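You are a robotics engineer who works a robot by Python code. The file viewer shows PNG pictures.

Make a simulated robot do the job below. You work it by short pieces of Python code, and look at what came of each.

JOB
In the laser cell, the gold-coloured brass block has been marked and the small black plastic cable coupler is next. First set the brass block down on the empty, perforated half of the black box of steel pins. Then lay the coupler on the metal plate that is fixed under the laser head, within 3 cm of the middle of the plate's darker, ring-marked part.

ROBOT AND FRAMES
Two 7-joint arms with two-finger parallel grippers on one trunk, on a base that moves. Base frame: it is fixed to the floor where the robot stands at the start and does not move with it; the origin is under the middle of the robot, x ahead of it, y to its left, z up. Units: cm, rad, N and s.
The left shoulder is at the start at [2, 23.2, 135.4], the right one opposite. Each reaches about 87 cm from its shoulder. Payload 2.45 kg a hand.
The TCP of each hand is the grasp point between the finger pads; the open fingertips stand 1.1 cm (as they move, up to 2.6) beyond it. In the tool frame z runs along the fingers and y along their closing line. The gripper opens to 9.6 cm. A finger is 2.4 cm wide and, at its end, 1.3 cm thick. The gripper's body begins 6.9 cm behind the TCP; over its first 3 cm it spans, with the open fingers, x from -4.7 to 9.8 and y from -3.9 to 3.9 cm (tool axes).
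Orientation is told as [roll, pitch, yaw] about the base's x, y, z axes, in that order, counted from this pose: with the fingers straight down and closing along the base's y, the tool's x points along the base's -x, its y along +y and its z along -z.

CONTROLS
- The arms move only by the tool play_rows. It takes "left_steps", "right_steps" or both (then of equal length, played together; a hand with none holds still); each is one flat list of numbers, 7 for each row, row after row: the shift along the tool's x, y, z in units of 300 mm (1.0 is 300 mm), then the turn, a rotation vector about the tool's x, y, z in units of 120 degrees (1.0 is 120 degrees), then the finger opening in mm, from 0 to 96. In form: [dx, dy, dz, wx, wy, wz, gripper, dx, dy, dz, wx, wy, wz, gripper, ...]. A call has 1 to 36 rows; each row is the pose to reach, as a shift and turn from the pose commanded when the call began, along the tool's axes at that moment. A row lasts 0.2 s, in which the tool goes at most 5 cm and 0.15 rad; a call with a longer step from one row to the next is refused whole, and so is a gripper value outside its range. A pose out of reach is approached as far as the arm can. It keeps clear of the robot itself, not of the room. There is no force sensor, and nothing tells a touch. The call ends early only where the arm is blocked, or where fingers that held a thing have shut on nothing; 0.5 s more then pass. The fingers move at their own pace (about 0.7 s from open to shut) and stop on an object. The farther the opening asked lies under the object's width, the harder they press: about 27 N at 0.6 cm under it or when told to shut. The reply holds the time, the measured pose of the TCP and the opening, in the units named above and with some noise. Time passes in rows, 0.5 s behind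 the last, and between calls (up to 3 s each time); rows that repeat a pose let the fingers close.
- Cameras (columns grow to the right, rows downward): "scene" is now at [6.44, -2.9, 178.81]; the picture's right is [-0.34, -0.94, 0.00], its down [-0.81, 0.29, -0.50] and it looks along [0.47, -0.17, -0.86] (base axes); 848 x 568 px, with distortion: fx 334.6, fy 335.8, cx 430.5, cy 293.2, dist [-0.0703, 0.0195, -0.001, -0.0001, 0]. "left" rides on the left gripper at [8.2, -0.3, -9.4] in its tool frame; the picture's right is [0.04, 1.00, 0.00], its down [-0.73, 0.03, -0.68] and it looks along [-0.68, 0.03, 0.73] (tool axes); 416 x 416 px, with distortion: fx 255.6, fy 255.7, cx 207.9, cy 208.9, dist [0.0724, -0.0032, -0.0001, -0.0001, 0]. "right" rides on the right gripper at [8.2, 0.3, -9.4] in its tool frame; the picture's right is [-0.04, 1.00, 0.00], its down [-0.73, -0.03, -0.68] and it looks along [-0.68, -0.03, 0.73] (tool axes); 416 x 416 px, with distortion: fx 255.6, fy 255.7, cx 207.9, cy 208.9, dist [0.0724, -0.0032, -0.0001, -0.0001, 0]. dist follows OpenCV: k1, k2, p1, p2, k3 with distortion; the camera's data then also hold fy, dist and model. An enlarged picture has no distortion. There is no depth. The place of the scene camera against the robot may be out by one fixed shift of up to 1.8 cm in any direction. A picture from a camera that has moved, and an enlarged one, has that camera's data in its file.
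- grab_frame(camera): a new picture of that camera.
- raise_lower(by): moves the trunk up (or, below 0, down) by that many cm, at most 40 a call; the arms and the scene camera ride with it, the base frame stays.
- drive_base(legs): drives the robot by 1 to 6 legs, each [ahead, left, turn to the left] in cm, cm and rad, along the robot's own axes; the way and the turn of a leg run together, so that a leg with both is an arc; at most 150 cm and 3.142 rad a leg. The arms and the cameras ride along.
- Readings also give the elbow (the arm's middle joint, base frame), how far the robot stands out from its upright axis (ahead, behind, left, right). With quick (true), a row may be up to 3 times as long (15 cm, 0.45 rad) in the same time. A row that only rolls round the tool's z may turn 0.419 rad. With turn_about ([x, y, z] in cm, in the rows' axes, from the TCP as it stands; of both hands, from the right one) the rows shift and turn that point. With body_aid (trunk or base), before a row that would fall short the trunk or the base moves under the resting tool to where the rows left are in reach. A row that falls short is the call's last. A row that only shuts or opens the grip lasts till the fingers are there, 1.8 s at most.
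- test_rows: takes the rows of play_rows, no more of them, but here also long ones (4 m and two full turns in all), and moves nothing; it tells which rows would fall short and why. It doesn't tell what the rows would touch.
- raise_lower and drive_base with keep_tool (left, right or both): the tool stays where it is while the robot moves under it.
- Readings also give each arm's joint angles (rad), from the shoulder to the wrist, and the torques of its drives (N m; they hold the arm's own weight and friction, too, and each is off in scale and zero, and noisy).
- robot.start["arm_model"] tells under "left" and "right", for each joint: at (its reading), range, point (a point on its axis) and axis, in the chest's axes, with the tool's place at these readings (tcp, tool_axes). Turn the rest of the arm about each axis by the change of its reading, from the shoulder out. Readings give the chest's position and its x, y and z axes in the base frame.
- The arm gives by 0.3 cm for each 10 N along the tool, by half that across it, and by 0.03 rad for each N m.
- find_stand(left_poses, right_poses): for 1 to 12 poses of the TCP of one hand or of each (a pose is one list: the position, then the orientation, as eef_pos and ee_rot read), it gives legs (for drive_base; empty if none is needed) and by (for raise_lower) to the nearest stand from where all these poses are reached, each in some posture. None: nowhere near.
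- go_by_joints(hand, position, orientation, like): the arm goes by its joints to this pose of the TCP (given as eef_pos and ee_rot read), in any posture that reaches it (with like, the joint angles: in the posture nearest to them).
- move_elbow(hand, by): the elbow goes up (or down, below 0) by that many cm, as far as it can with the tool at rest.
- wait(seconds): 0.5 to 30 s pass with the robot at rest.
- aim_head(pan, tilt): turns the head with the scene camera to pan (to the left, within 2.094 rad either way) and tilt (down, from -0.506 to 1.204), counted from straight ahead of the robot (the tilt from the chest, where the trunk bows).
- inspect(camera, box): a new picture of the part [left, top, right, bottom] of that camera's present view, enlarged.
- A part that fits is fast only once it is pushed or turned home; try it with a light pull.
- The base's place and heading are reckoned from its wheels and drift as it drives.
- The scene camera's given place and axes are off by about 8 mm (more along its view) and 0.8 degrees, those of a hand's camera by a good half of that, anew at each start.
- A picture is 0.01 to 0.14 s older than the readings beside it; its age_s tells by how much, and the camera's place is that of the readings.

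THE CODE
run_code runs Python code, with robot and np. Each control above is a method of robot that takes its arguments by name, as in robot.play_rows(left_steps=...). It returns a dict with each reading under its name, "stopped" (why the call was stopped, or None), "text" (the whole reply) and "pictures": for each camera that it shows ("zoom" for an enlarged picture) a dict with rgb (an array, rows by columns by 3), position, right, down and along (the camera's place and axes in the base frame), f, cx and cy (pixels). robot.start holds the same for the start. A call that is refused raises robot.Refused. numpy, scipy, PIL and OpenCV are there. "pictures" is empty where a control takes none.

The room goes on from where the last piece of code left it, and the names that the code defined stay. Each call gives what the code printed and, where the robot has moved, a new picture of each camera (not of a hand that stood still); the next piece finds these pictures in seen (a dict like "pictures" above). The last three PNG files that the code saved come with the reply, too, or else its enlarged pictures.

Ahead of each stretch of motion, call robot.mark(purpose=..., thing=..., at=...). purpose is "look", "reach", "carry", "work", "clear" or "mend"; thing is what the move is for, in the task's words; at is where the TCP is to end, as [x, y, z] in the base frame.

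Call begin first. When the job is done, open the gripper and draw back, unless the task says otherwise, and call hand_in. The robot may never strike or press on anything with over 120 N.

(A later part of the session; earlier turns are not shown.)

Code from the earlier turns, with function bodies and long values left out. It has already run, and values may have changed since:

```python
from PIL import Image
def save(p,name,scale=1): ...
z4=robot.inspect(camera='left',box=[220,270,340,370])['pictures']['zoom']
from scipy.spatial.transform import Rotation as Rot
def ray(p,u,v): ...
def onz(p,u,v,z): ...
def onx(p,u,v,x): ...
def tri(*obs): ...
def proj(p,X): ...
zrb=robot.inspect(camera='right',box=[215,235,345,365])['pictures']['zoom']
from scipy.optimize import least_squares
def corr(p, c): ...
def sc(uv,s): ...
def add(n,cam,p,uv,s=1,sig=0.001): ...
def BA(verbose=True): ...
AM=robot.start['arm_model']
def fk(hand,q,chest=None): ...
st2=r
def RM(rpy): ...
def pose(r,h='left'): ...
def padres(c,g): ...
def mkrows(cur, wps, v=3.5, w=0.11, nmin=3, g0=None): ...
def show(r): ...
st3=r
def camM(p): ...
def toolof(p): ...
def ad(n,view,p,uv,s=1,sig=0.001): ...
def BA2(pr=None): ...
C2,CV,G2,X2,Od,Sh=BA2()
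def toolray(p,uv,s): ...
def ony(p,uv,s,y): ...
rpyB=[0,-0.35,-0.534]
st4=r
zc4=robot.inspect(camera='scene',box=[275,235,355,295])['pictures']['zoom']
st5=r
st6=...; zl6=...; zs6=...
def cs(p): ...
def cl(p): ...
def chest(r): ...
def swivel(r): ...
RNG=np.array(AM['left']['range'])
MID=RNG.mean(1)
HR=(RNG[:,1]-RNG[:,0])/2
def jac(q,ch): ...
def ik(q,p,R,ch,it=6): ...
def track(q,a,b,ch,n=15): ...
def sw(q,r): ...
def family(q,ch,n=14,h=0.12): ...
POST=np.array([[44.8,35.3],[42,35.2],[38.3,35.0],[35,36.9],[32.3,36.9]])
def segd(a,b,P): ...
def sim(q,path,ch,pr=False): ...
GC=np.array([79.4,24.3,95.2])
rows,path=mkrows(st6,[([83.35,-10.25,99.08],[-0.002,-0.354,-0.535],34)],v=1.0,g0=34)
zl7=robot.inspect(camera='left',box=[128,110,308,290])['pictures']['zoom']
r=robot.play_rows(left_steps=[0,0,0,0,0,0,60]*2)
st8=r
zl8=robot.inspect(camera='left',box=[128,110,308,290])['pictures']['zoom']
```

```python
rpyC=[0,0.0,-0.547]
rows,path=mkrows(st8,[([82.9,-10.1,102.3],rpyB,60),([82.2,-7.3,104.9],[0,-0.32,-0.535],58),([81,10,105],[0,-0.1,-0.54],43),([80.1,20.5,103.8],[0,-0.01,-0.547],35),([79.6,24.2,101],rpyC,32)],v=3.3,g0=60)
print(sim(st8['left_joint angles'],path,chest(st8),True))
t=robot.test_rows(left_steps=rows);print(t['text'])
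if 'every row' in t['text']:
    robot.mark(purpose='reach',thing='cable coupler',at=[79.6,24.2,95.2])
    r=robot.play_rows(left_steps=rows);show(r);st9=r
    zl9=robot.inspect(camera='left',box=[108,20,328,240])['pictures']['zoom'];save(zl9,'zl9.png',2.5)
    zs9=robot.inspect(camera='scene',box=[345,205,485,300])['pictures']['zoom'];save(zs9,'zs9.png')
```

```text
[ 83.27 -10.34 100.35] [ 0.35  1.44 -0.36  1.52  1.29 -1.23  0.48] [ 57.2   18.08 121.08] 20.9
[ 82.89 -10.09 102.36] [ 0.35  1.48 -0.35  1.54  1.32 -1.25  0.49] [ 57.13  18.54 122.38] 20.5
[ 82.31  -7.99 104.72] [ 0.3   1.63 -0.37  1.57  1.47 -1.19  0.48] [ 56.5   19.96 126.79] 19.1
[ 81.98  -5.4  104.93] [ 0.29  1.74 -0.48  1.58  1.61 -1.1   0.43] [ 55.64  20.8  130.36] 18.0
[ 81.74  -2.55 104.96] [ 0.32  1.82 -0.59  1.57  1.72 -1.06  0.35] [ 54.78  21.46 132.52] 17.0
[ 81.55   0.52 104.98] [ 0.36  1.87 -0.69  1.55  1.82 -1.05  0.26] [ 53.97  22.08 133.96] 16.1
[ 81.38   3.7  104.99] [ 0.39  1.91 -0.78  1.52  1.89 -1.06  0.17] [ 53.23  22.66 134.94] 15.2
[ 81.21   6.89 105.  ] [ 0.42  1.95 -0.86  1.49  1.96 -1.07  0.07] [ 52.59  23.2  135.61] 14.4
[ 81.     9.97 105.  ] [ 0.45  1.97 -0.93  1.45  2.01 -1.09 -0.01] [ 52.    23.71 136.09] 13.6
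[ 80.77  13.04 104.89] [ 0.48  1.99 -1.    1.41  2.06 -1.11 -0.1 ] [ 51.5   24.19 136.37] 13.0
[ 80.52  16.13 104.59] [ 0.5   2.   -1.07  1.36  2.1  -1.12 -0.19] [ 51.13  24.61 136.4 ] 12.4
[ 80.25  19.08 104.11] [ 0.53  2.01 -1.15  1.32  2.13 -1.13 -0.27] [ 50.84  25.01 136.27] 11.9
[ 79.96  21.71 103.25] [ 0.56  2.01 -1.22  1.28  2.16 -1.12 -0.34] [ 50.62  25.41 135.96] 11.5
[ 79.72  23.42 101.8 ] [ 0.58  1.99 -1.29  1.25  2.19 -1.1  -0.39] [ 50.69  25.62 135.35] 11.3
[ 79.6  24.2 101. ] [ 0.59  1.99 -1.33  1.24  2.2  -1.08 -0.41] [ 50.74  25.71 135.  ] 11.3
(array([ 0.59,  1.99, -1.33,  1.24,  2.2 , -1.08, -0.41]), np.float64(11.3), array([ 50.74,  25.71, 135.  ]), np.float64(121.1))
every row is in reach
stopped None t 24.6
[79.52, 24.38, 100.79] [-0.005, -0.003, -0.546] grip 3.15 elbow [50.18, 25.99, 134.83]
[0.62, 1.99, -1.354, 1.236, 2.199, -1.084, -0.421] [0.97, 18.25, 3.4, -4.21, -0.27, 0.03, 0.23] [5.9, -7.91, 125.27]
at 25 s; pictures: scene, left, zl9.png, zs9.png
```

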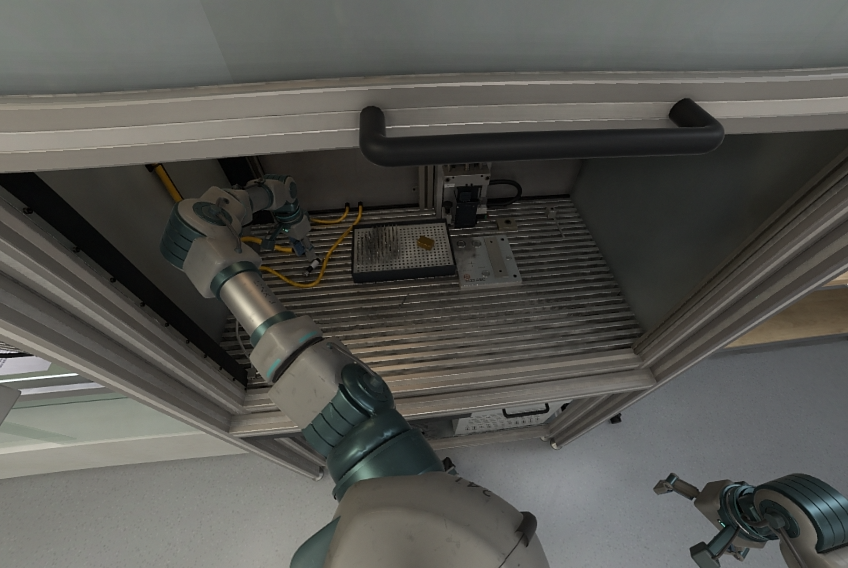

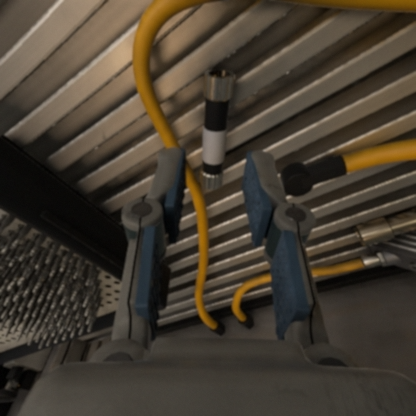

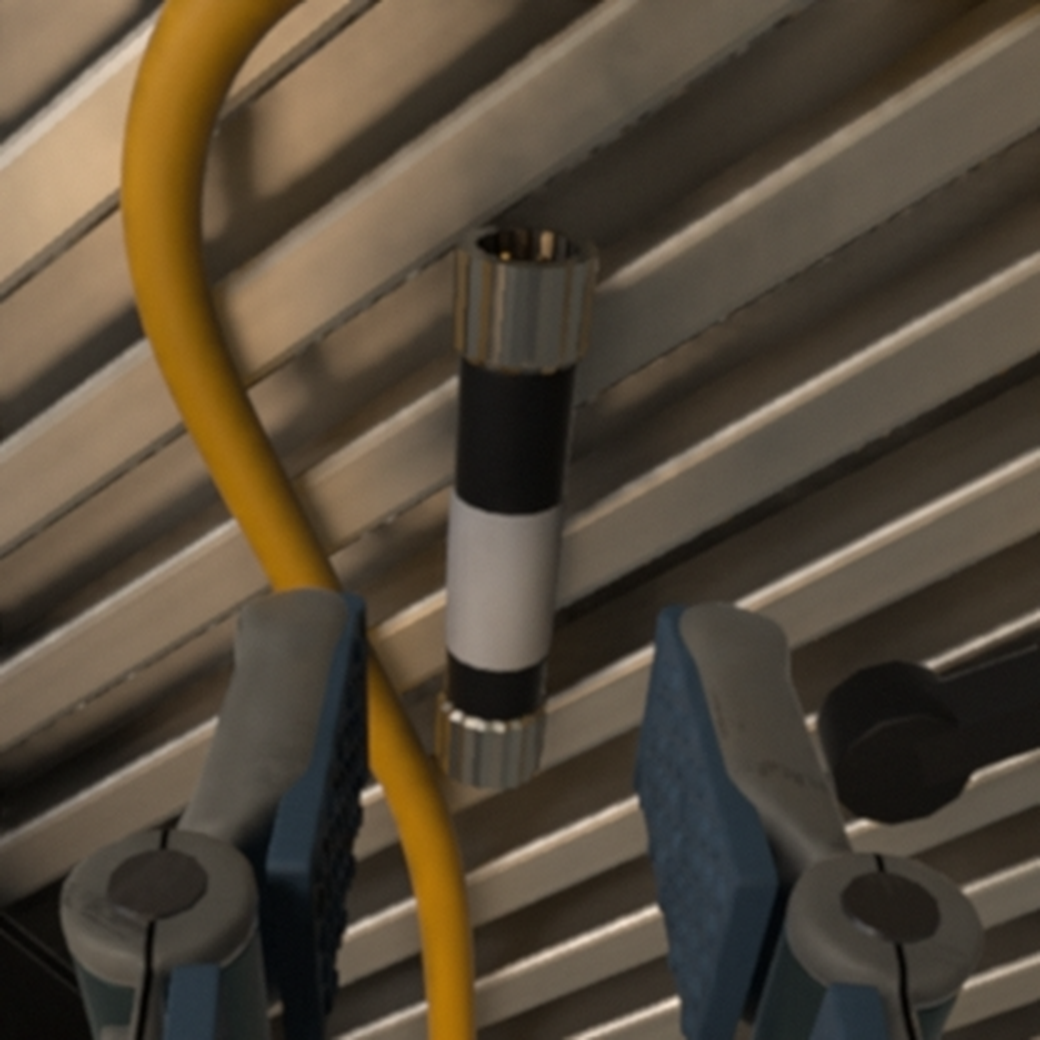

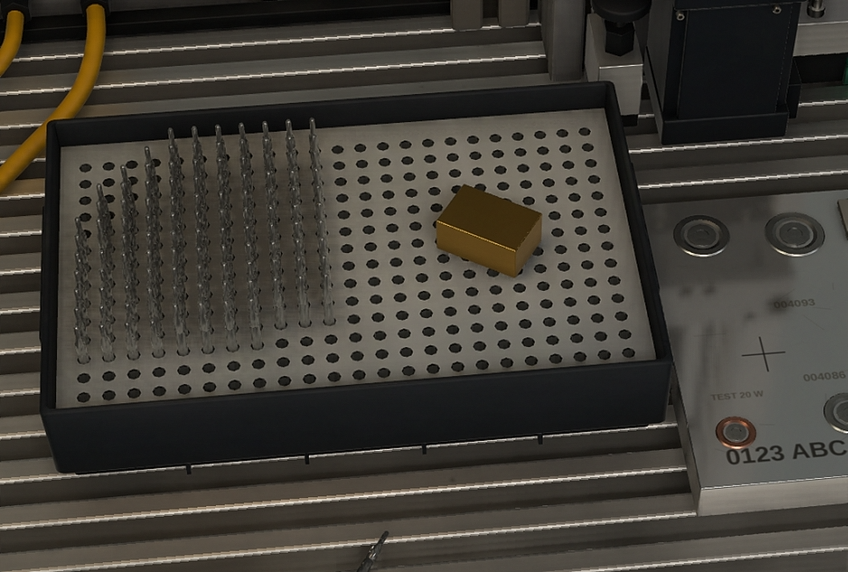

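```python
print(tri((cs(zc4),316,381),(cl(zl9),*sc((528,246),2.5))))
print(tri((cl(z4),*sc((522,337),2)),(cl(zl9),*sc((528,246),2.5))))
p9,R9=pose(st9);print(p9,toolof(zl9)[0])
for z in [93.3,92.9]:
    print('z',z)
    for n,uv in [('near end',(528,246)),('nutL',(456,255)),('nutR',(599,260)),('b1L',(461,365)),('b1R',(574,372)),('wL',(454,492)),('wR',(561,503)),('b2L',(447,700)),('b2R',(538,703)),('farL',(439,760)),('farR',(542,763))]:
        P=onz(cl(zl9),*sc(uv,2.5),z);print(n,P,R9.T@(P-p9))
for uv in [(225,340),(260,425),(300,500),(335,570),(375,650)]:
    P=onz(cl(zl9),*sc(uv,2.5),92.8);print('cable edge',P,R9.T@(P-p9))
for uv,y in [((364,597),-1.6),((661,609),1.6)]: print(ony(zl9,uv,2.5,y))
o,d=toolray(zl9,(243,606),2.5);print(o+d*(1.2-o[0])/d[0])
# slat edges for the table height
for uv in [(620,270),(1030,12),(570,545),(1030,258),(745,608),(1030,455),(250,385),(590,10)]:
    P=onz(cl(zl9),*sc(uv,2.5),92.23);print('slat',P,(P[0]*np.cos(.057)+P[1]*np.sin(.057)).round(2))
for uv in [(100,262),(100,322),(200,377),(100,455),(100,522)]:
    P=onz(cs(zc4),*uv,92.23);print('slat sc',P,(P[0]*np.cos(.057)+P[1]*np.sin(.057)).round(2))
```

```text
(array([76.76, 26.23, 93.03]), [0.0, 0.0])
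(array([76.84, 26.2 , 92.68]), [0.01, 0.01])
[ 79.52  24.38 100.79] [ 79.48  24.44 100.69]
z 93.3
near end [76.69 26.26 93.3 ] [3.42 0.17 7.48]
nutL [76.35 25.43 93.3 ] [ 3.28 -0.71  7.48]
nutR [77.25 26.96 93.3 ] [3.3  1.06 7.47]
b1L [77.55 24.83 93.3 ] [ 1.94 -0.6   7.49]
b1R [78.34 26.09 93.3 ] [1.92 0.89 7.48]
wL [79.04 23.88 93.3 ] [ 0.18 -0.64  7.49]
wR [79.91 25.14 93.3 ] [0.08 0.89 7.49]
b2L [82.06 22.05 93.3 ] [-3.36 -0.64  7.5 ]
b2R [82.81 23.31 93.3 ] [-3.35  0.83  7.5 ]
farL [83.05 21.33 93.3 ] [-4.58 -0.74  7.51]
farR [83.93 22.82 93.3 ] [-4.56  1.    7.5 ]
z 92.9
near end [76.79 26.22 92.9 ] [3.31 0.19 7.88]
nutL [76.45 25.37 92.9 ] [ 3.16 -0.72  7.88]
nutR [77.37 26.93 92.9 ] [3.19 1.11 7.88]
b1L [77.67 24.75 92.9 ] [ 1.79 -0.6   7.89]
b1R [78.49 26.05 92.9 ] [1.77 0.93 7.88]
wL [79.2  23.78 92.9 ] [-0.01 -0.64  7.89]
wR [80.09 25.07 92.9 ] [-0.11  0.92  7.89]
b2L [82.3 21.9 92.9] [-3.64 -0.64  7.9 ]
b2R [83.07 23.19 92.9 ] [-3.62  0.87  7.9 ]
farL [83.31 21.17 92.9 ] [-4.88 -0.74  7.91]
farR [84.21 22.7  92.9 ] [-4.86  1.04  7.9 ]
cable edge [75.9  22.12 92.8 ] [ 1.94 -3.77  8.  ]
cable edge [77.07 21.85 92.8 ] [ 0.8  -3.39  8.  ]
cable edge [78.27 21.71 92.8 ] [-0.29 -2.89  8.01]
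cable edge [79.47 21.54 92.8 ] [-1.4  -2.41  8.01]
cable edge [80.97 21.33 92.8 ] [-2.8  -1.82  8.01]
[ 1.11 -1.6   2.66]
[1.11 1.6  2.64]
[ 1.2  -2.83  2.24]
slat [77.81 27.09 92.23] 79.23
slat [77.54 32.45 92.23] 79.26
slat [81.09 24.77 92.23] 82.37
slat [80.27 31.89 92.23] 81.96
slat [83.44 26.77 92.23] 84.82
slat [83.02 31.32 92.23] 84.67
slat [76.69 21.86 92.23] 77.81
slat [75.04 27.94 92.23] 76.51
slat sc [82.79 34.37 92.23] 84.61
slat sc [80.22 33.86 92.23] 82.02
slat sc [77.77 30.26 92.23] 79.37
slat sc [74.79 32.79 92.23] 76.54
slat sc [72.18 32.27 92.23] 73.9
at 25 s; pictures: none, as the robot has not moved
```

```python
GC=p9+R9@np.array([0,0.16,0]);GC[2]=95.2
rows,path=mkrows(st9,[((p9+GC)/2,rpyC,25),(GC,rpyC,25)],v=2.5,g0=25)
print(sim(st9['left_joint angles'],path,chest(st9)))
r=robot.play_rows(left_steps=rows);show(r);st10=r
zl10=robot.inspect(camera='left',box=[108,40,328,260])['pictures']['zoom'];save(zl10,'zl10.png',2.5)
zs10=robot.inspect(camera='scene',box=[275,235,355,295])['pictures']['zoom'];save(zs10,'zs10.png')
```

```text
(array([ 0.62,  1.89, -1.44,  1.19,  2.21, -0.98, -0.43]), np.float64(11.1), array([ 52.16,  25.3 , 131.95]), np.float64(131.9))
stopped None t 26.1
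[79.62, 24.58, 95.22] [0.006, 0.0, -0.546] grip 2.53 elbow [51.72, 25.2, 132.63]
[0.634, 1.899, -1.459, 1.194, 2.213, -0.977, -0.436] [0.98, 18.22, 3.04, -4.47, -0.24, 0.02, 0.17] [5.92, -7.9, 125.27]
at 26 s; pictures: scene, left, zl10.png, zs10.png
```

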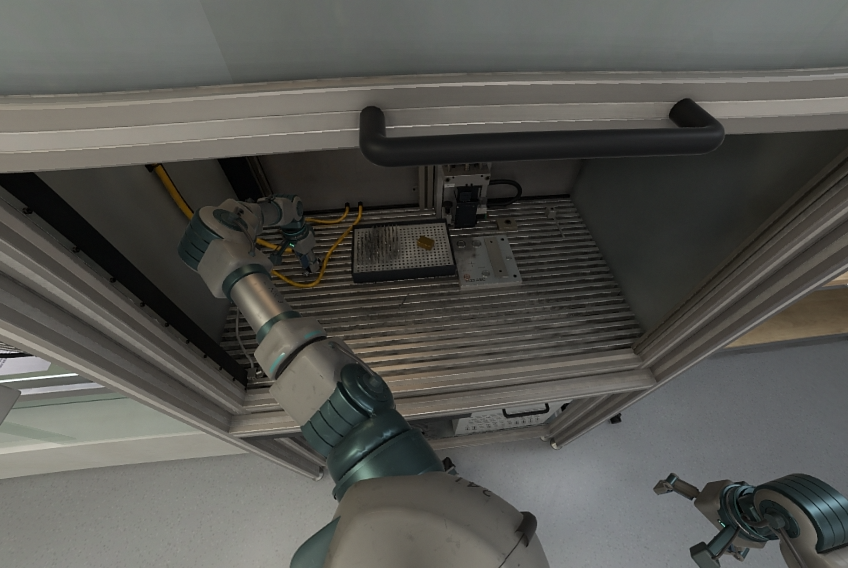

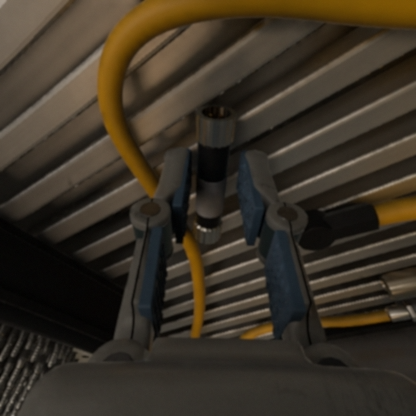

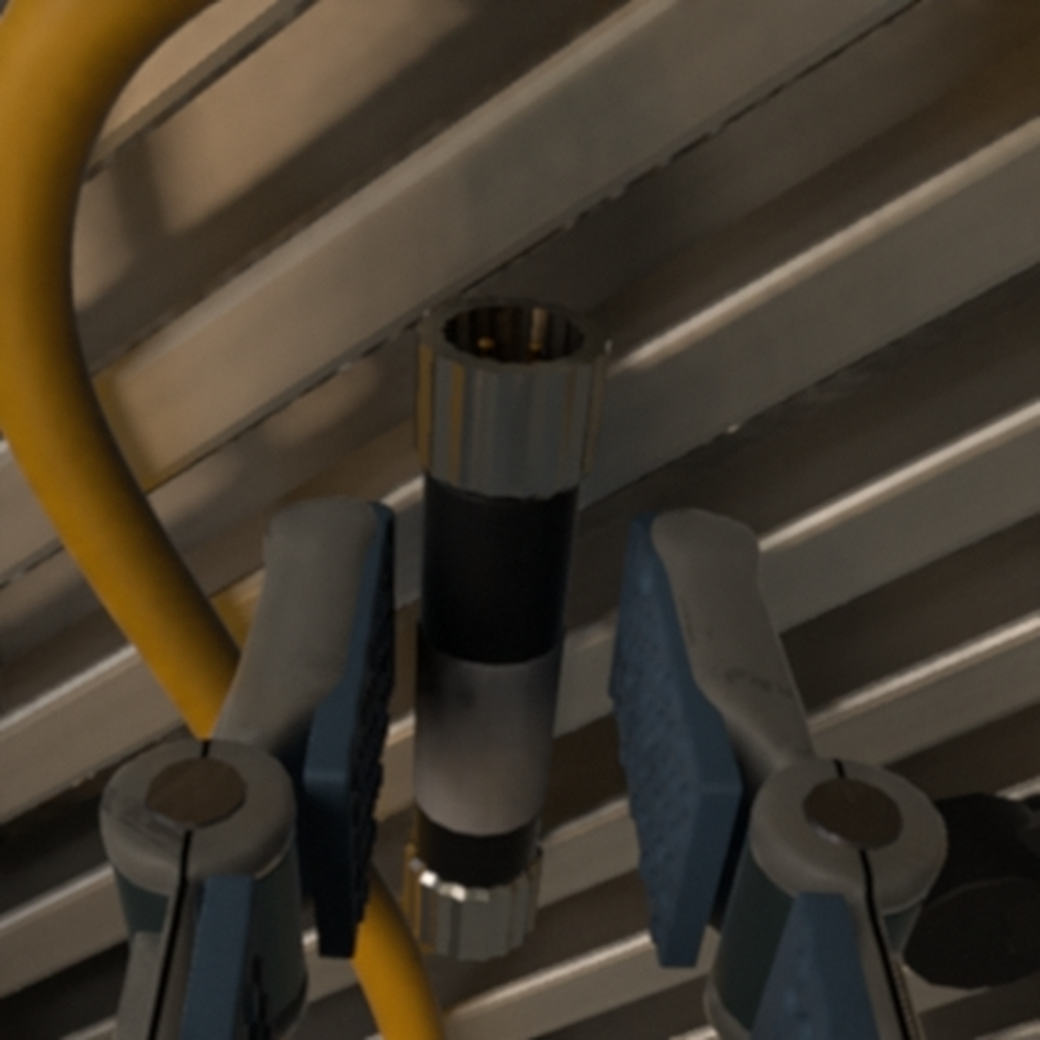

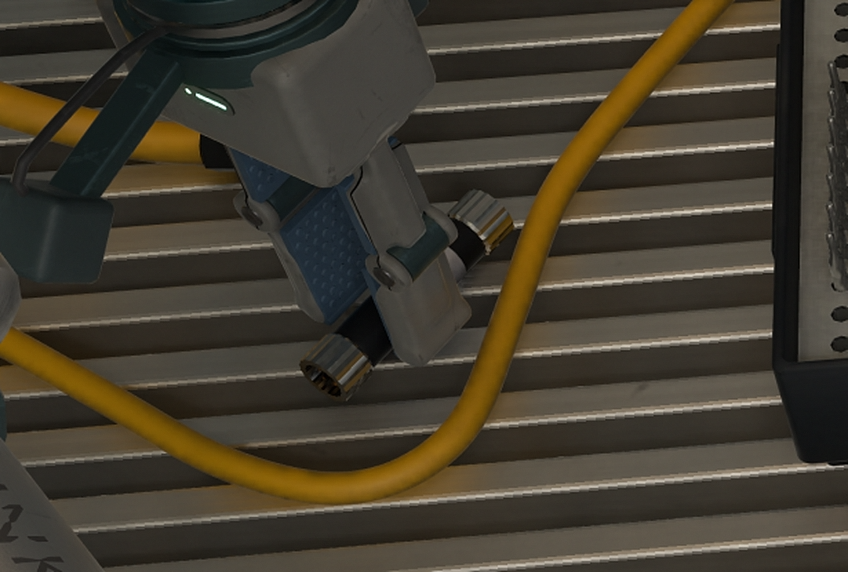

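```python
p10,R10=toolof(zl10);print(p10)
for n,a,b in [('near end',(528,246),(514,334)),('white top near',(505,514),(490,662)),('white top far',(494,671),(477,835)),('nut top',(516,373),(500,498)),('far top',(490,787),(470,960)),('pin',(505,254),(486,345))]:
    P,e=tri((cl(zl9),*sc(a,2.5)),(cl(zl10),*sc(b,2.5)));print(n,P,e,R10.T@(P-p10))
print(tri((cs(zs10),321,379),(cl(zl10),*sc((514,334),2.5))))
for z in [93.1,92.9,92.7]:
    a=onz(cl(zl10),*sc((419,340),2.5),z);b=onz(cl(zl10),*sc((609,347),2.5),z);c=onz(cl(zl9),*sc((456,252),2.5),z);d=onz(cl(zl9),*sc((599,257),2.5),z)
    print(z,np.linalg.norm(a-b),np.linalg.norm(c-d),(a+b)/2,(c+d)/2)
for uv in [(612,368),(1030,124),(765,548),(1030,405),(810,738),(1030,618)]:
    P=onz(cl(zl10),*sc(uv,2.5),92.23);print('slat',P,(P[0]*np.cos(.057)+P[1]*np.sin(.057)).round(2))
```

```text
[79.52 24.5  95.32]
near end [76.59 26.21 93.5 ] [0.08, 0.08] [ 3.4  -0.06  1.82]
white top near [79.25 24.49 94.18] [0.07, 0.07] [ 0.23 -0.15  1.14]
white top far [81.35 23.19 94.24] [0.08, 0.08] [-2.24 -0.18  1.08]
nut top [77.66 25.48 94.13] [0.08, 0.08] [ 2.1  -0.13  1.19]
far top [83.1  22.16 94.45] [0.1, 0.1] [-4.27 -0.15  0.87]
pin [76.51 25.94 93.61] [0.07, 0.07] [ 3.33 -0.33  1.7 ]
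(array([76.6 , 26.12, 93.32]), [0.02, 0.02])
93.1 1.7798492236717887 1.7969157054168463 [76.79 26.02 93.1 ] [76.82 26.19 93.1 ]
92.9 1.811488867172727 1.818533729623193 [76.86 25.99 92.9 ] [76.88 26.17 92.9 ]
92.7 1.8431285106736714 1.8401517538295467 [76.94 25.95 92.7 ] [76.93 26.14 92.7 ]
slat [77.83 26.63 92.23] 79.22
slat [77.58 30.85 92.23] 79.22
slat [80.62 27.27 92.23] 82.04
slat [80.31 30.28 92.23] 81.91
slat [83.62 26.81 92.23] 85.01
slat [83.07 29.71 92.23] 84.63
at 26 s; pictures: none, as the robot has not moved
```

```python
r=robot.play_rows(left_steps=[0,-0.14/30,0.1/30,0,0,0,22]+[0,-0.14/30,0.1/30,0,0,0,0]*2);show(r);st11=r
zl11=robot.inspect(camera='left',box=[108,40,328,260])['pictures']['zoom']
if 1.1<r['left_grip_width']<1.9 and not r['stopped']:
    g11=np.array(r['left_eef_pos']);PC=np.array([78.3,-24.2,g11[2]+2.12])
    rows,path=mkrows(r,[(g11+[0,0,3.5],rpyC,0),([78.8,21,103.2],rpyC,0),([77,13,104.7],rpyC,0),([75.5,-4,104.7],rpyC,0),([76.8,-19,103],rpyC,0),(PC+[0,0,2.3],rpyC,0)],v=3.3,g0=0)
    print(sim(r['left_joint angles'],path,chest(r),True))
    t=robot.test_rows(left_steps=rows);print(t['text'])
    if 'every row' in t['text']:
        robot.mark(purpose='carry',thing='cable coupler',at=PC.tolist())
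        r=robot.play_rows(left_steps=rows);show(r);st12=r
        zl12=robot.inspect(camera='left',box=[108,40,328,260])['pictures']['zoom']
        Image.fromarray(np.hstack([zl11['rgb'],zl12['rgb']]).astype(np.uint8)).save('cmp.png')
        zl12b=robot.inspect(camera='left',box=[58,0,358,300])['pictures']['zoom'];save(zl12b,'zl12b.png',2.5)
        zs12=robot.inspect(camera='scene',box=[435,222,535,298])['pictures']['zoom'];save(zs12,'zs12.png')
```

```text
stopped None t 27.3
[79.6, 24.43, 95.04] [0.004, 0.004, -0.552] grip 1.7 elbow [52.06, 25.02, 132.28]
[0.634, 1.897, -1.457, 1.196, 2.21, -0.979, -0.44] [1.54, 18.44, 3.31, -4.45, -0.09, -0.06, 0.17] [5.92, -7.9, 125.27]
[79.6  24.43 96.19] [ 0.63  1.91 -1.43  1.2   2.19 -1.   -0.42] [ 51.88  25.5  132.43] 12.1
[79.6  24.43 98.38] [ 0.62  1.95 -1.39  1.22  2.19 -1.04 -0.41] [ 51.28  25.82 133.49] 11.5
[ 79.32  23.23 101.31] [ 0.61  2.   -1.31  1.28  2.16 -1.09 -0.36] [ 50.47  26.05 135.12] 10.9
[ 78.77  20.86 103.26] [ 0.58  2.03 -1.23  1.36  2.13 -1.11 -0.28] [ 49.96  25.98 136.44] 10.7
[ 78.08  18.14 104.09] [ 0.55  2.05 -1.17  1.43  2.1  -1.12 -0.2 ] [ 49.81  25.72 137.25] 10.8
[ 77.34  14.95 104.6 ] [ 0.52  2.06 -1.09  1.51  2.07 -1.12 -0.1 ] [ 49.95  25.28 137.77] 11.3
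[ 76.85  11.85 104.7 ] [ 0.49  2.04 -1.02  1.56  2.04 -1.13 -0.  ] [ 50.49  24.68 137.76] 12.0
[ 76.45   8.78 104.7 ] [ 0.45  2.02 -0.93  1.6   2.   -1.14  0.09] [ 51.23  24.01 137.41] 13.0
[ 76.09   5.68 104.7 ] [ 0.4   1.98 -0.84  1.63  1.96 -1.17  0.18] [ 52.13  23.27 136.74] 14.1
[ 75.79   2.56 104.7 ] [ 0.35  1.93 -0.72  1.64  1.9  -1.21  0.27] [ 53.18  22.46 135.65] 15.3
[ 75.59  -0.55 104.7 ] [ 0.3   1.87 -0.59  1.64  1.84 -1.27  0.36] [ 54.37  21.58 133.93] 16.7
[ 75.5   -3.65 104.7 ] [ 0.22  1.76 -0.4   1.63  1.75 -1.37  0.43] [ 55.68  20.6  131.07] 18.2
[ 75.56  -6.78 104.64] [ 0.22  1.46 -0.09  1.6   1.46 -1.69  0.49] [ 56.99  18.83 121.81] 20.2
[ 75.75  -9.97 104.42] [ 0.49  1.29 -0.22  1.56  1.31 -1.83  0.5 ] [ 57.8   15.25 117.65] 23.3
[ 76.04 -13.14 104.06] [ 0.64  1.18 -0.3   1.5   1.21 -1.89  0.5 ] [ 58.38  11.78 115.74] 26.2
[ 76.4  -16.19 103.58] [ 0.75  1.09 -0.37  1.43  1.14 -1.92  0.49] [ 58.72   8.5  114.69] 28.6
[ 76.8  -19.03 102.99] [ 0.84  1.01 -0.42  1.35  1.07 -1.92  0.48] [ 58.86   5.48 114.15] 30.6
[ 77.41 -21.63 101.67] [ 0.9   0.94 -0.47  1.25  1.01 -1.9   0.45] [ 58.77   2.71 113.76] 31.8
[ 78.   -23.38 100.21] [ 0.93  0.88 -0.51  1.17  0.97 -1.86  0.43] [ 58.58   0.75 113.52] 32.4
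[ 78.3  -24.2   99.46] [ 0.95  0.86 -0.52  1.12  0.95 -1.84  0.41] [ 58.45  -0.22 113.45] 32.6
(array([ 0.95,  0.86, -0.52,  1.12,  0.95, -1.84,  0.41]), np.float64(10.7), array([ 58.45,  -0.22, 113.45]), np.float64(113.5))
every row is in reach
stopped None t 32.0
[78.4, -24.2, 99.64] [-0.003, -0.002, -0.545] grip 1.7 elbow [59.24, -1.81, 133.48]
[-1.091, 2.274, 0.487, 1.145, 2.203, -1.094, 0.407] [19.0, 6.77, 3.19, -5.03, -0.05, -0.05, 0.15] [5.83, -8.17, 125.38]
at 32 s; pictures: scene, left, cmp.png, zl12b.png, zs12.png
```

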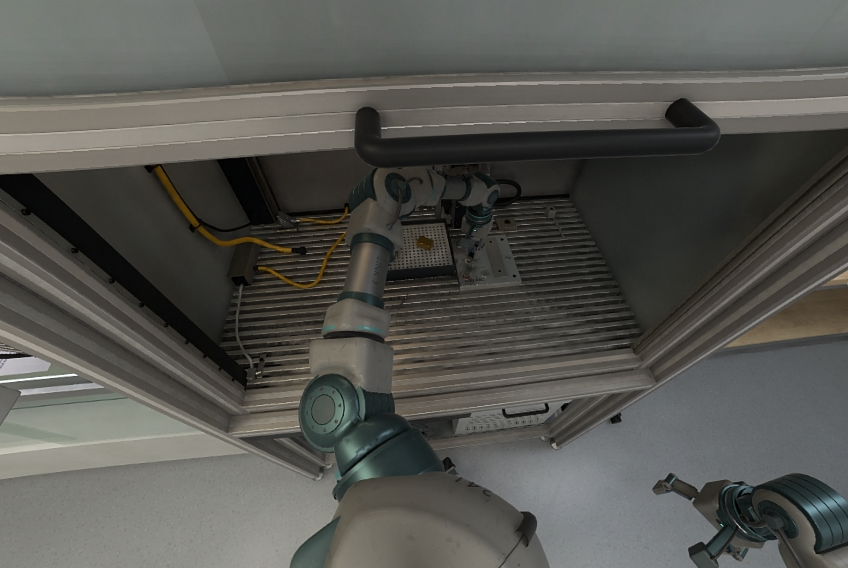

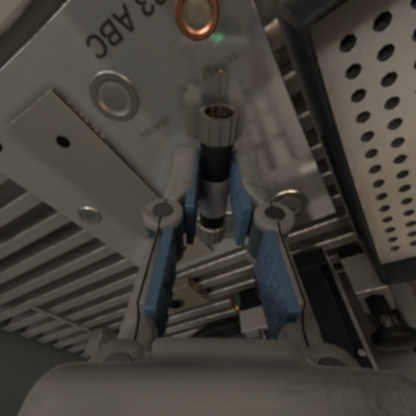

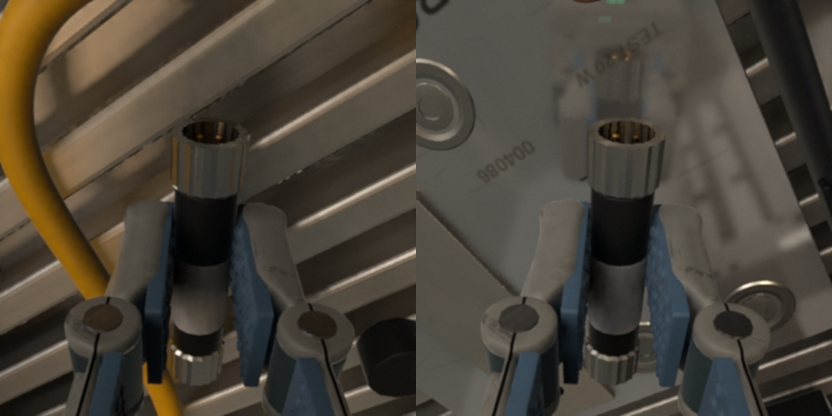

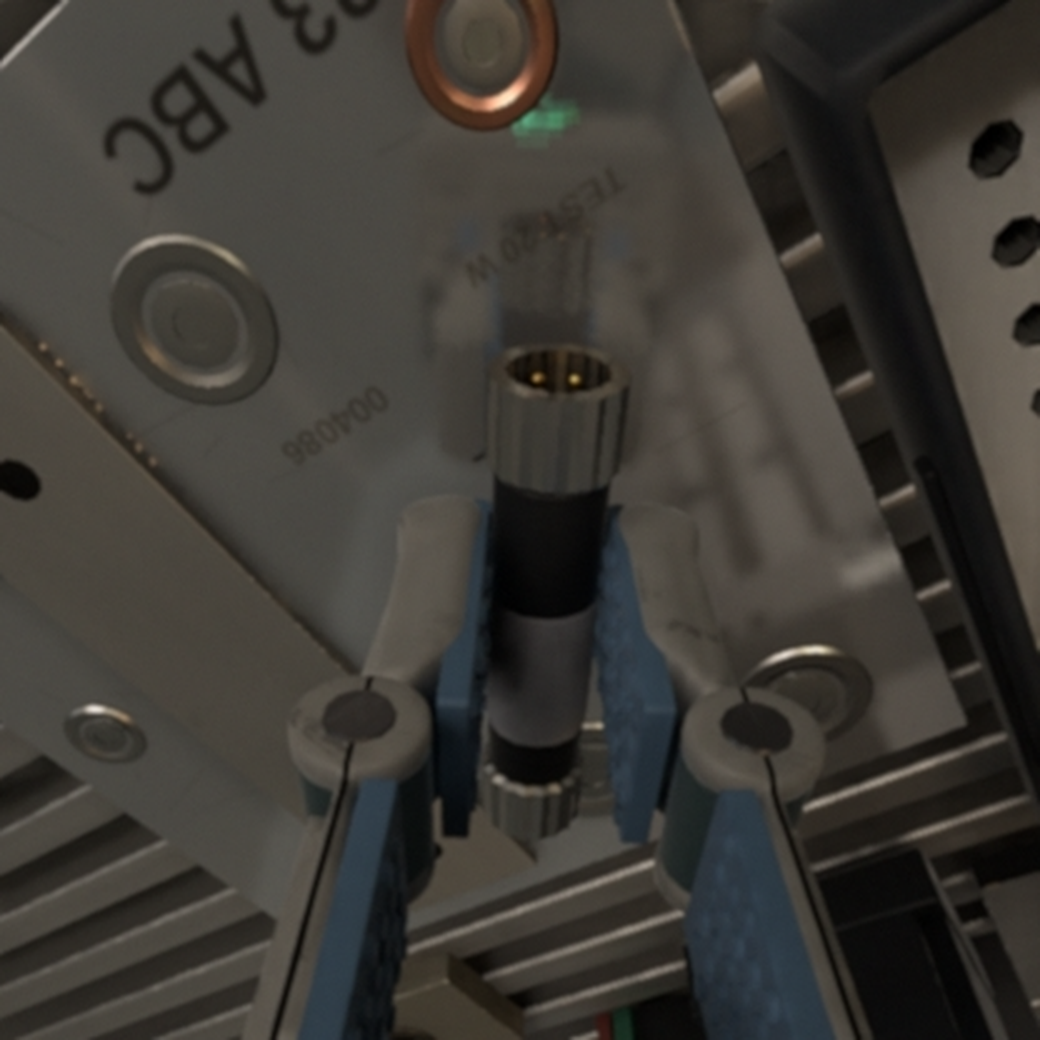

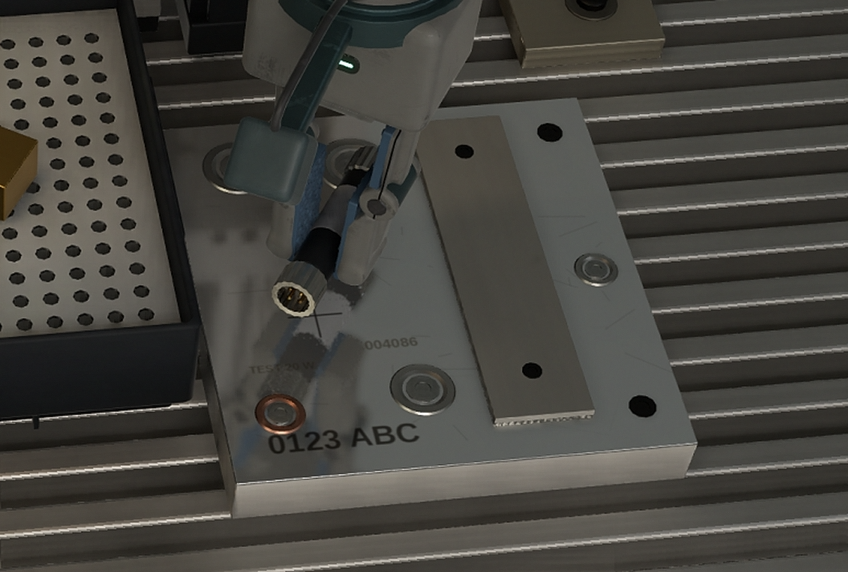

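```python
p12,R12=toolof(zl12b);print(p12,st12['left_eef_pos'],toolof(zl11)[0])
obs=[('P_orange',(481,40)),('P_ring2',(193,321)),('P_ring5',(105,733)),('P_ring3',(806,692))]
def f(x): return np.concatenate([onz(cl(zl12b),*sc(uv,2.5),x[2])[:2]-X2[n][:2]-x[:2] for n,uv in obs])
s=least_squares(f,[0,0,94.35]);print(s.x,s.fun)
print('near end',tri((cs(zs12),293,299),(cl(zl12b),*sc((560,371),2.5))))
for z in [1.8,2.0,2.2]:
    pts=[]
    for uv in [(491,372),(630,378),(483,812),(578,815)]:
        o,d=toolray(zl12b,uv,2.5);pts.append(o+d*(z-o[2])/d[2])
    print(z,pts[1]-pts[0],pts[3]-pts[2],np.mean(pts,0))
rows,path=mkrows(st12,[([78.4,-24.2,97.15],[0.002,0.002,-0.547],0)],v=1.0,g0=0);print(robot.test_rows(left_steps=rows)['text'])
```

```text
[ 78.35 -24.3   99.69] [78.4, -24.2, 99.64] [79.52 24.33 95.11]
[-0.09 -0.05 94.19] [ 0.04 -0.03 -0.01 -0.04  0.03 -0.03 -0.06  0.1 ]
near end (array([ 75.45, -22.57,  97.74]), [0.02, 0.02])
1.8 [-0.    1.68  0.  ] [-0.01  1.73  0.  ] [-0.66 -0.01  1.8 ]
2.0 [-0.    1.72  0.  ] [-0.01  1.76  0.  ] [-0.82  0.01  2.  ]
2.2 [-0.    1.75  0.  ] [-0.01  1.79  0.  ] [-0.98  0.02  2.2 ]
every row is in reach
at 32 s; pictures: scene
```

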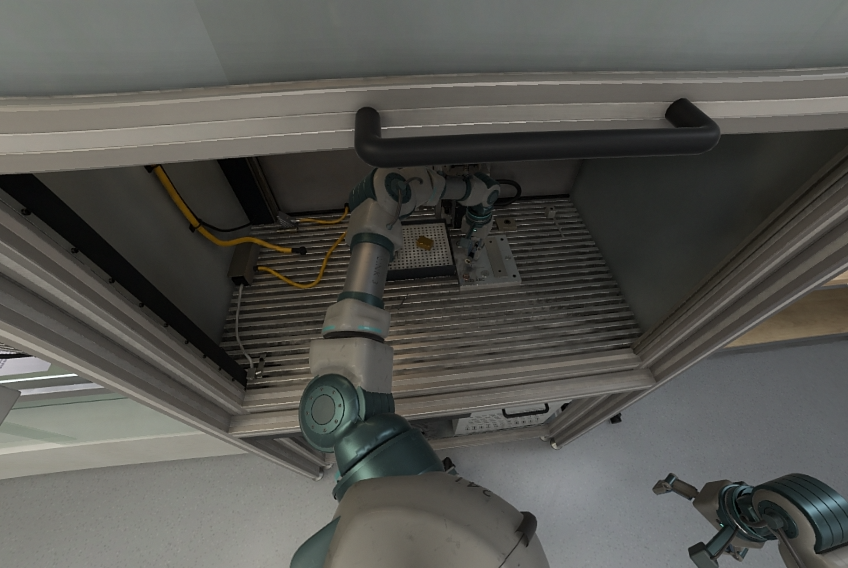

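```python
rows,path=mkrows(st12,[([78.4,-24.2,97.03],[0.0,0.002,-0.546],0)],v=1.0,g0=0)
r=robot.play_rows(left_steps=rows);show(r);st13=r
zl13=robot.inspect(camera='left',box=[108,40,328,260])['pictures']['zoom']
Image.fromarray(np.hstack([zl11['rgb'],zl12['rgb'],zl13['rgb']]).astype(np.uint8)).save('cmp.png')
zs13=robot.inspect(camera='scene',box=[448,240,508,286])['pictures']['zoom'];save(zs13,'zs13.png')
```

```text
stopped None t 33.3
[78.47, -24.25, 97.42] [-0.006, -0.001, -0.545] grip 1.7 elbow [59.55, -2.18, 132.11]
[-1.152, 2.281, 0.499, 1.124, 2.21, -1.058, 0.396] [15.21, 4.02, 3.08, -3.63, 0.08, 0.0, 0.1] [5.81, -8.21, 125.34]
at 33 s; pictures: scene, left, cmp.png, zs13.png
```

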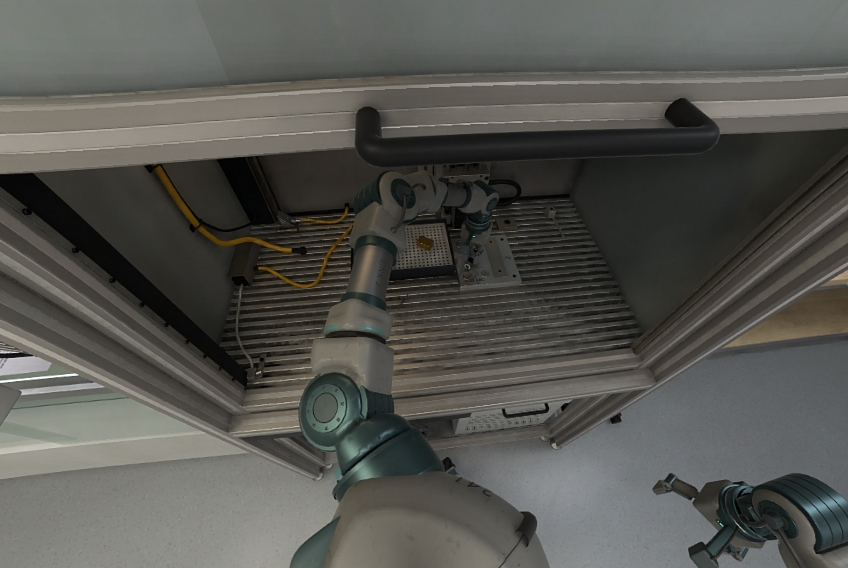

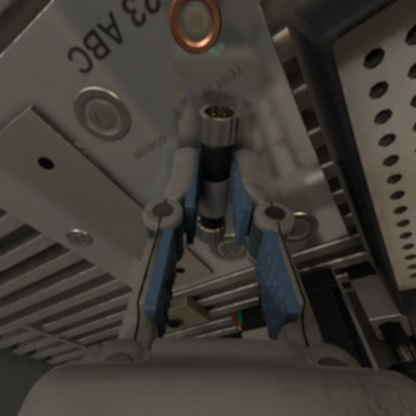

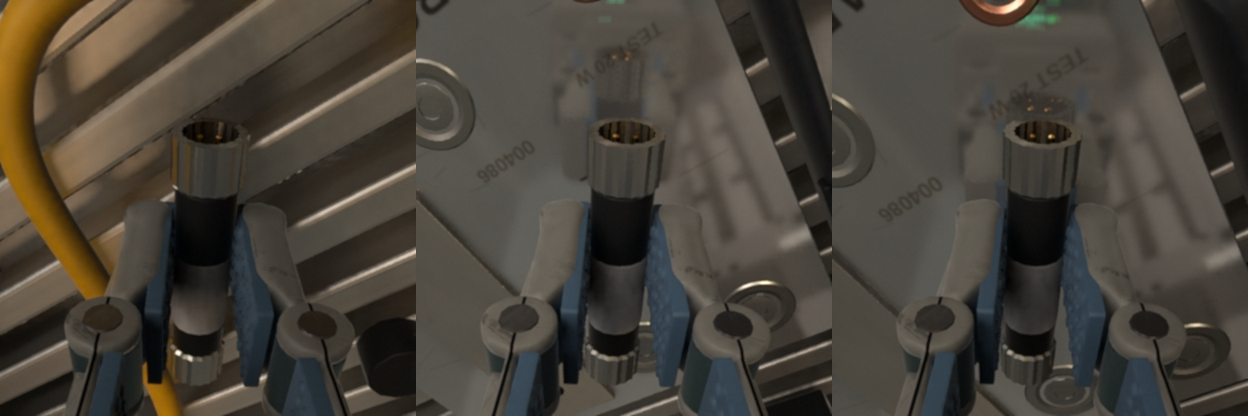

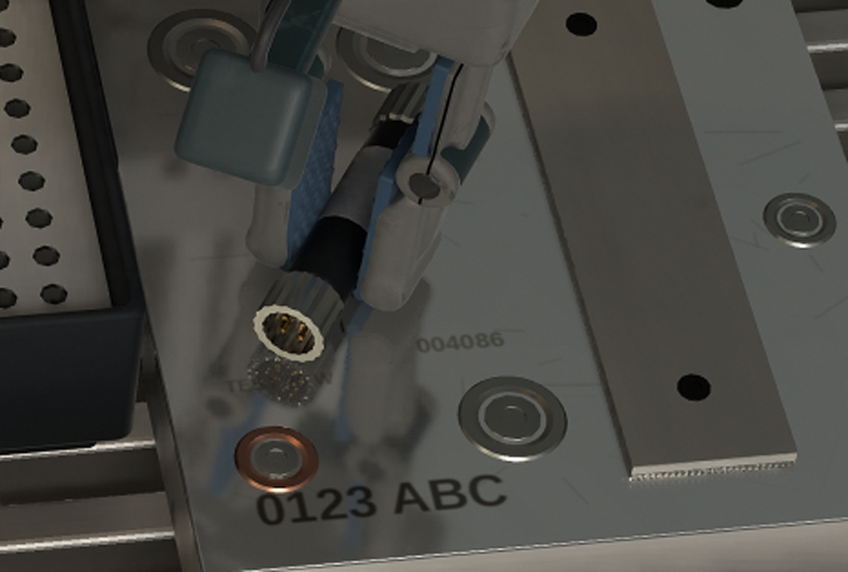

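```python
robot.mark(purpose='clear',thing='cable coupler',at=[60,-19,105])
rows=[]
for dz,g in [(0.15,6),(0.25,12),(0.25,17),(0.25,21),(0.25,28),(0.25,40)]: rows+=[0,0,-dz/30,0,0,0,g]
r=robot.play_rows(left_steps=rows);show(r);st14=r
zl14=robot.inspect(camera='left',box=[108,40,328,260])['pictures']['zoom']
Image.fromarray(np.hstack([zl13['rgb'],zl14['rgb']]).astype(np.uint8)).save('cmp.png')
g14=np.array(r['left_eef_pos'])
rows,path=mkrows(r,[(g14+[0,0,3],rpyC,48),([75.5,-23.5,102.5],[0,-0.05,-0.547],62),([60,-19,104],[0,-0.1,-0.547],96)],v=3,g0=40)
print(sim(r['left_joint angles'],path,chest(r),True));print(robot.test_rows(left_steps=rows)['text'])
```

```text
stopped None t 35.2
[78.31, -24.21, 97.37] [0.0, 0.0, -0.546] grip 4.01 elbow [59.31, -2.64, 132.78]
[-1.138, 2.292, 0.468, 1.133, 2.229, -1.045, 0.393] [19.26, 5.27, 3.36, -4.42, -0.16, 0.01, 0.26] [5.8, -8.19, 125.21]
[ 78.31 -24.21  98.49] [-1.13  2.3   0.47  1.12  2.24 -1.07  0.39] [ 59.34  -2.54 132.7 ] 33.4
[ 78.31 -24.21 100.37] [-1.08  2.3   0.47  1.13  2.23 -1.1   0.39] [ 59.18  -2.12 133.65] 33.3
[ 76.26 -23.7  102.24] [-0.94  2.26  0.4   1.31  2.15 -1.05  0.51] [ 58.81   0.41 136.03] 32.7
[ 73.79 -23.04 102.85] [-0.83  2.23  0.34  1.47  2.08 -1.01  0.61] [ 58.4    2.36 137.48] 32.1
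[ 71.32 -22.36 103.27] [-0.74  2.21  0.29  1.6   2.02 -0.98  0.71] [ 57.96   3.96 138.6 ] 31.5
[ 68.74 -21.63 103.59] [-0.66  2.2   0.24  1.73  1.96 -0.96  0.8 ] [ 57.47   5.37 139.58] 30.7
[ 66.04 -20.84 103.81] [-0.58  2.19  0.18  1.85  1.91 -0.94  0.9 ] [ 56.93   6.59 140.47] 29.9
[ 63.21 -19.99 103.95] [-0.51  2.19  0.14  1.97  1.86 -0.92  1.  ] [ 56.37   7.61 141.32] 29.1
[ 61.07 -19.33 103.99] [-0.46  2.2   0.11  2.05  1.82 -0.91  1.07] [ 55.95   8.21 141.91] 28.6
[ 60. -19. 104.] [-0.44  2.2   0.09  2.09  1.8  -0.9   1.1 ] [ 55.75   8.45 142.2 ] 28.3
(array([-0.44,  2.2 ,  0.09,  2.09,  1.8 , -0.9 ,  1.1 ]), np.float64(28.3), array([ 55.75,   8.45, 142.2 ]), np.float64(132.7))
every row is in reach
at 35 s; pictures: scene, left, cmp.png
```

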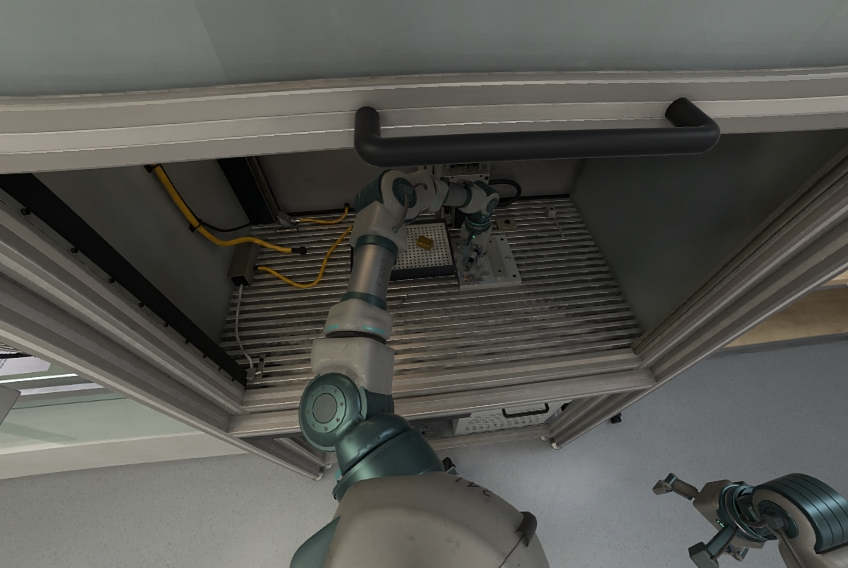

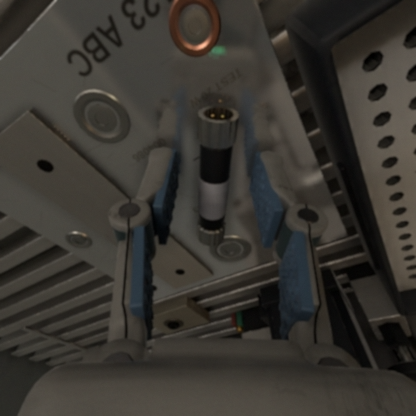

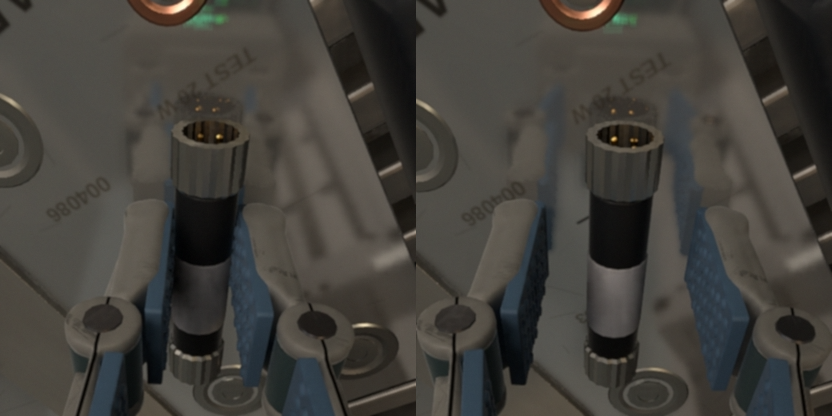

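```python
rows,path=mkrows(st14,[(g14+[0,0,3],rpyC,48),([75.5,-23.6,102.3],[0,-0.05,-0.547],62),([61,-20,103.3],[0,-0.1,-0.547],96)],v=3,g0=40)
robot.mark(purpose='clear',thing='cable coupler',at=[61,-20,103.3])
r=robot.play_rows(left_steps=rows);show(r);st15=r
zl15=robot.inspect(camera='left',box=[120,170,300,350])['pictures']['zoom'];save(zl15,'zl15.png',2.5)
zs15=robot.inspect(camera='scene',box=[345,190,535,310])['pictures']['zoom'];save(zs15,'zs15.png')
```

```text
stopped None t 37.7
[60.95, -20.02, 103.39] [-0.003, -0.096, -0.546] grip 9.52 elbow [56.1, 7.23, 142.24]
[-0.485, 2.208, 0.11, 2.053, 1.817, -0.881, 1.08] [11.93, 9.78, 4.04, -2.8, -0.24, -0.05, 0.15] [5.74, -8.05, 125.21]
at 38 s; pictures: scene, left, zl15.png, zs15.png
```

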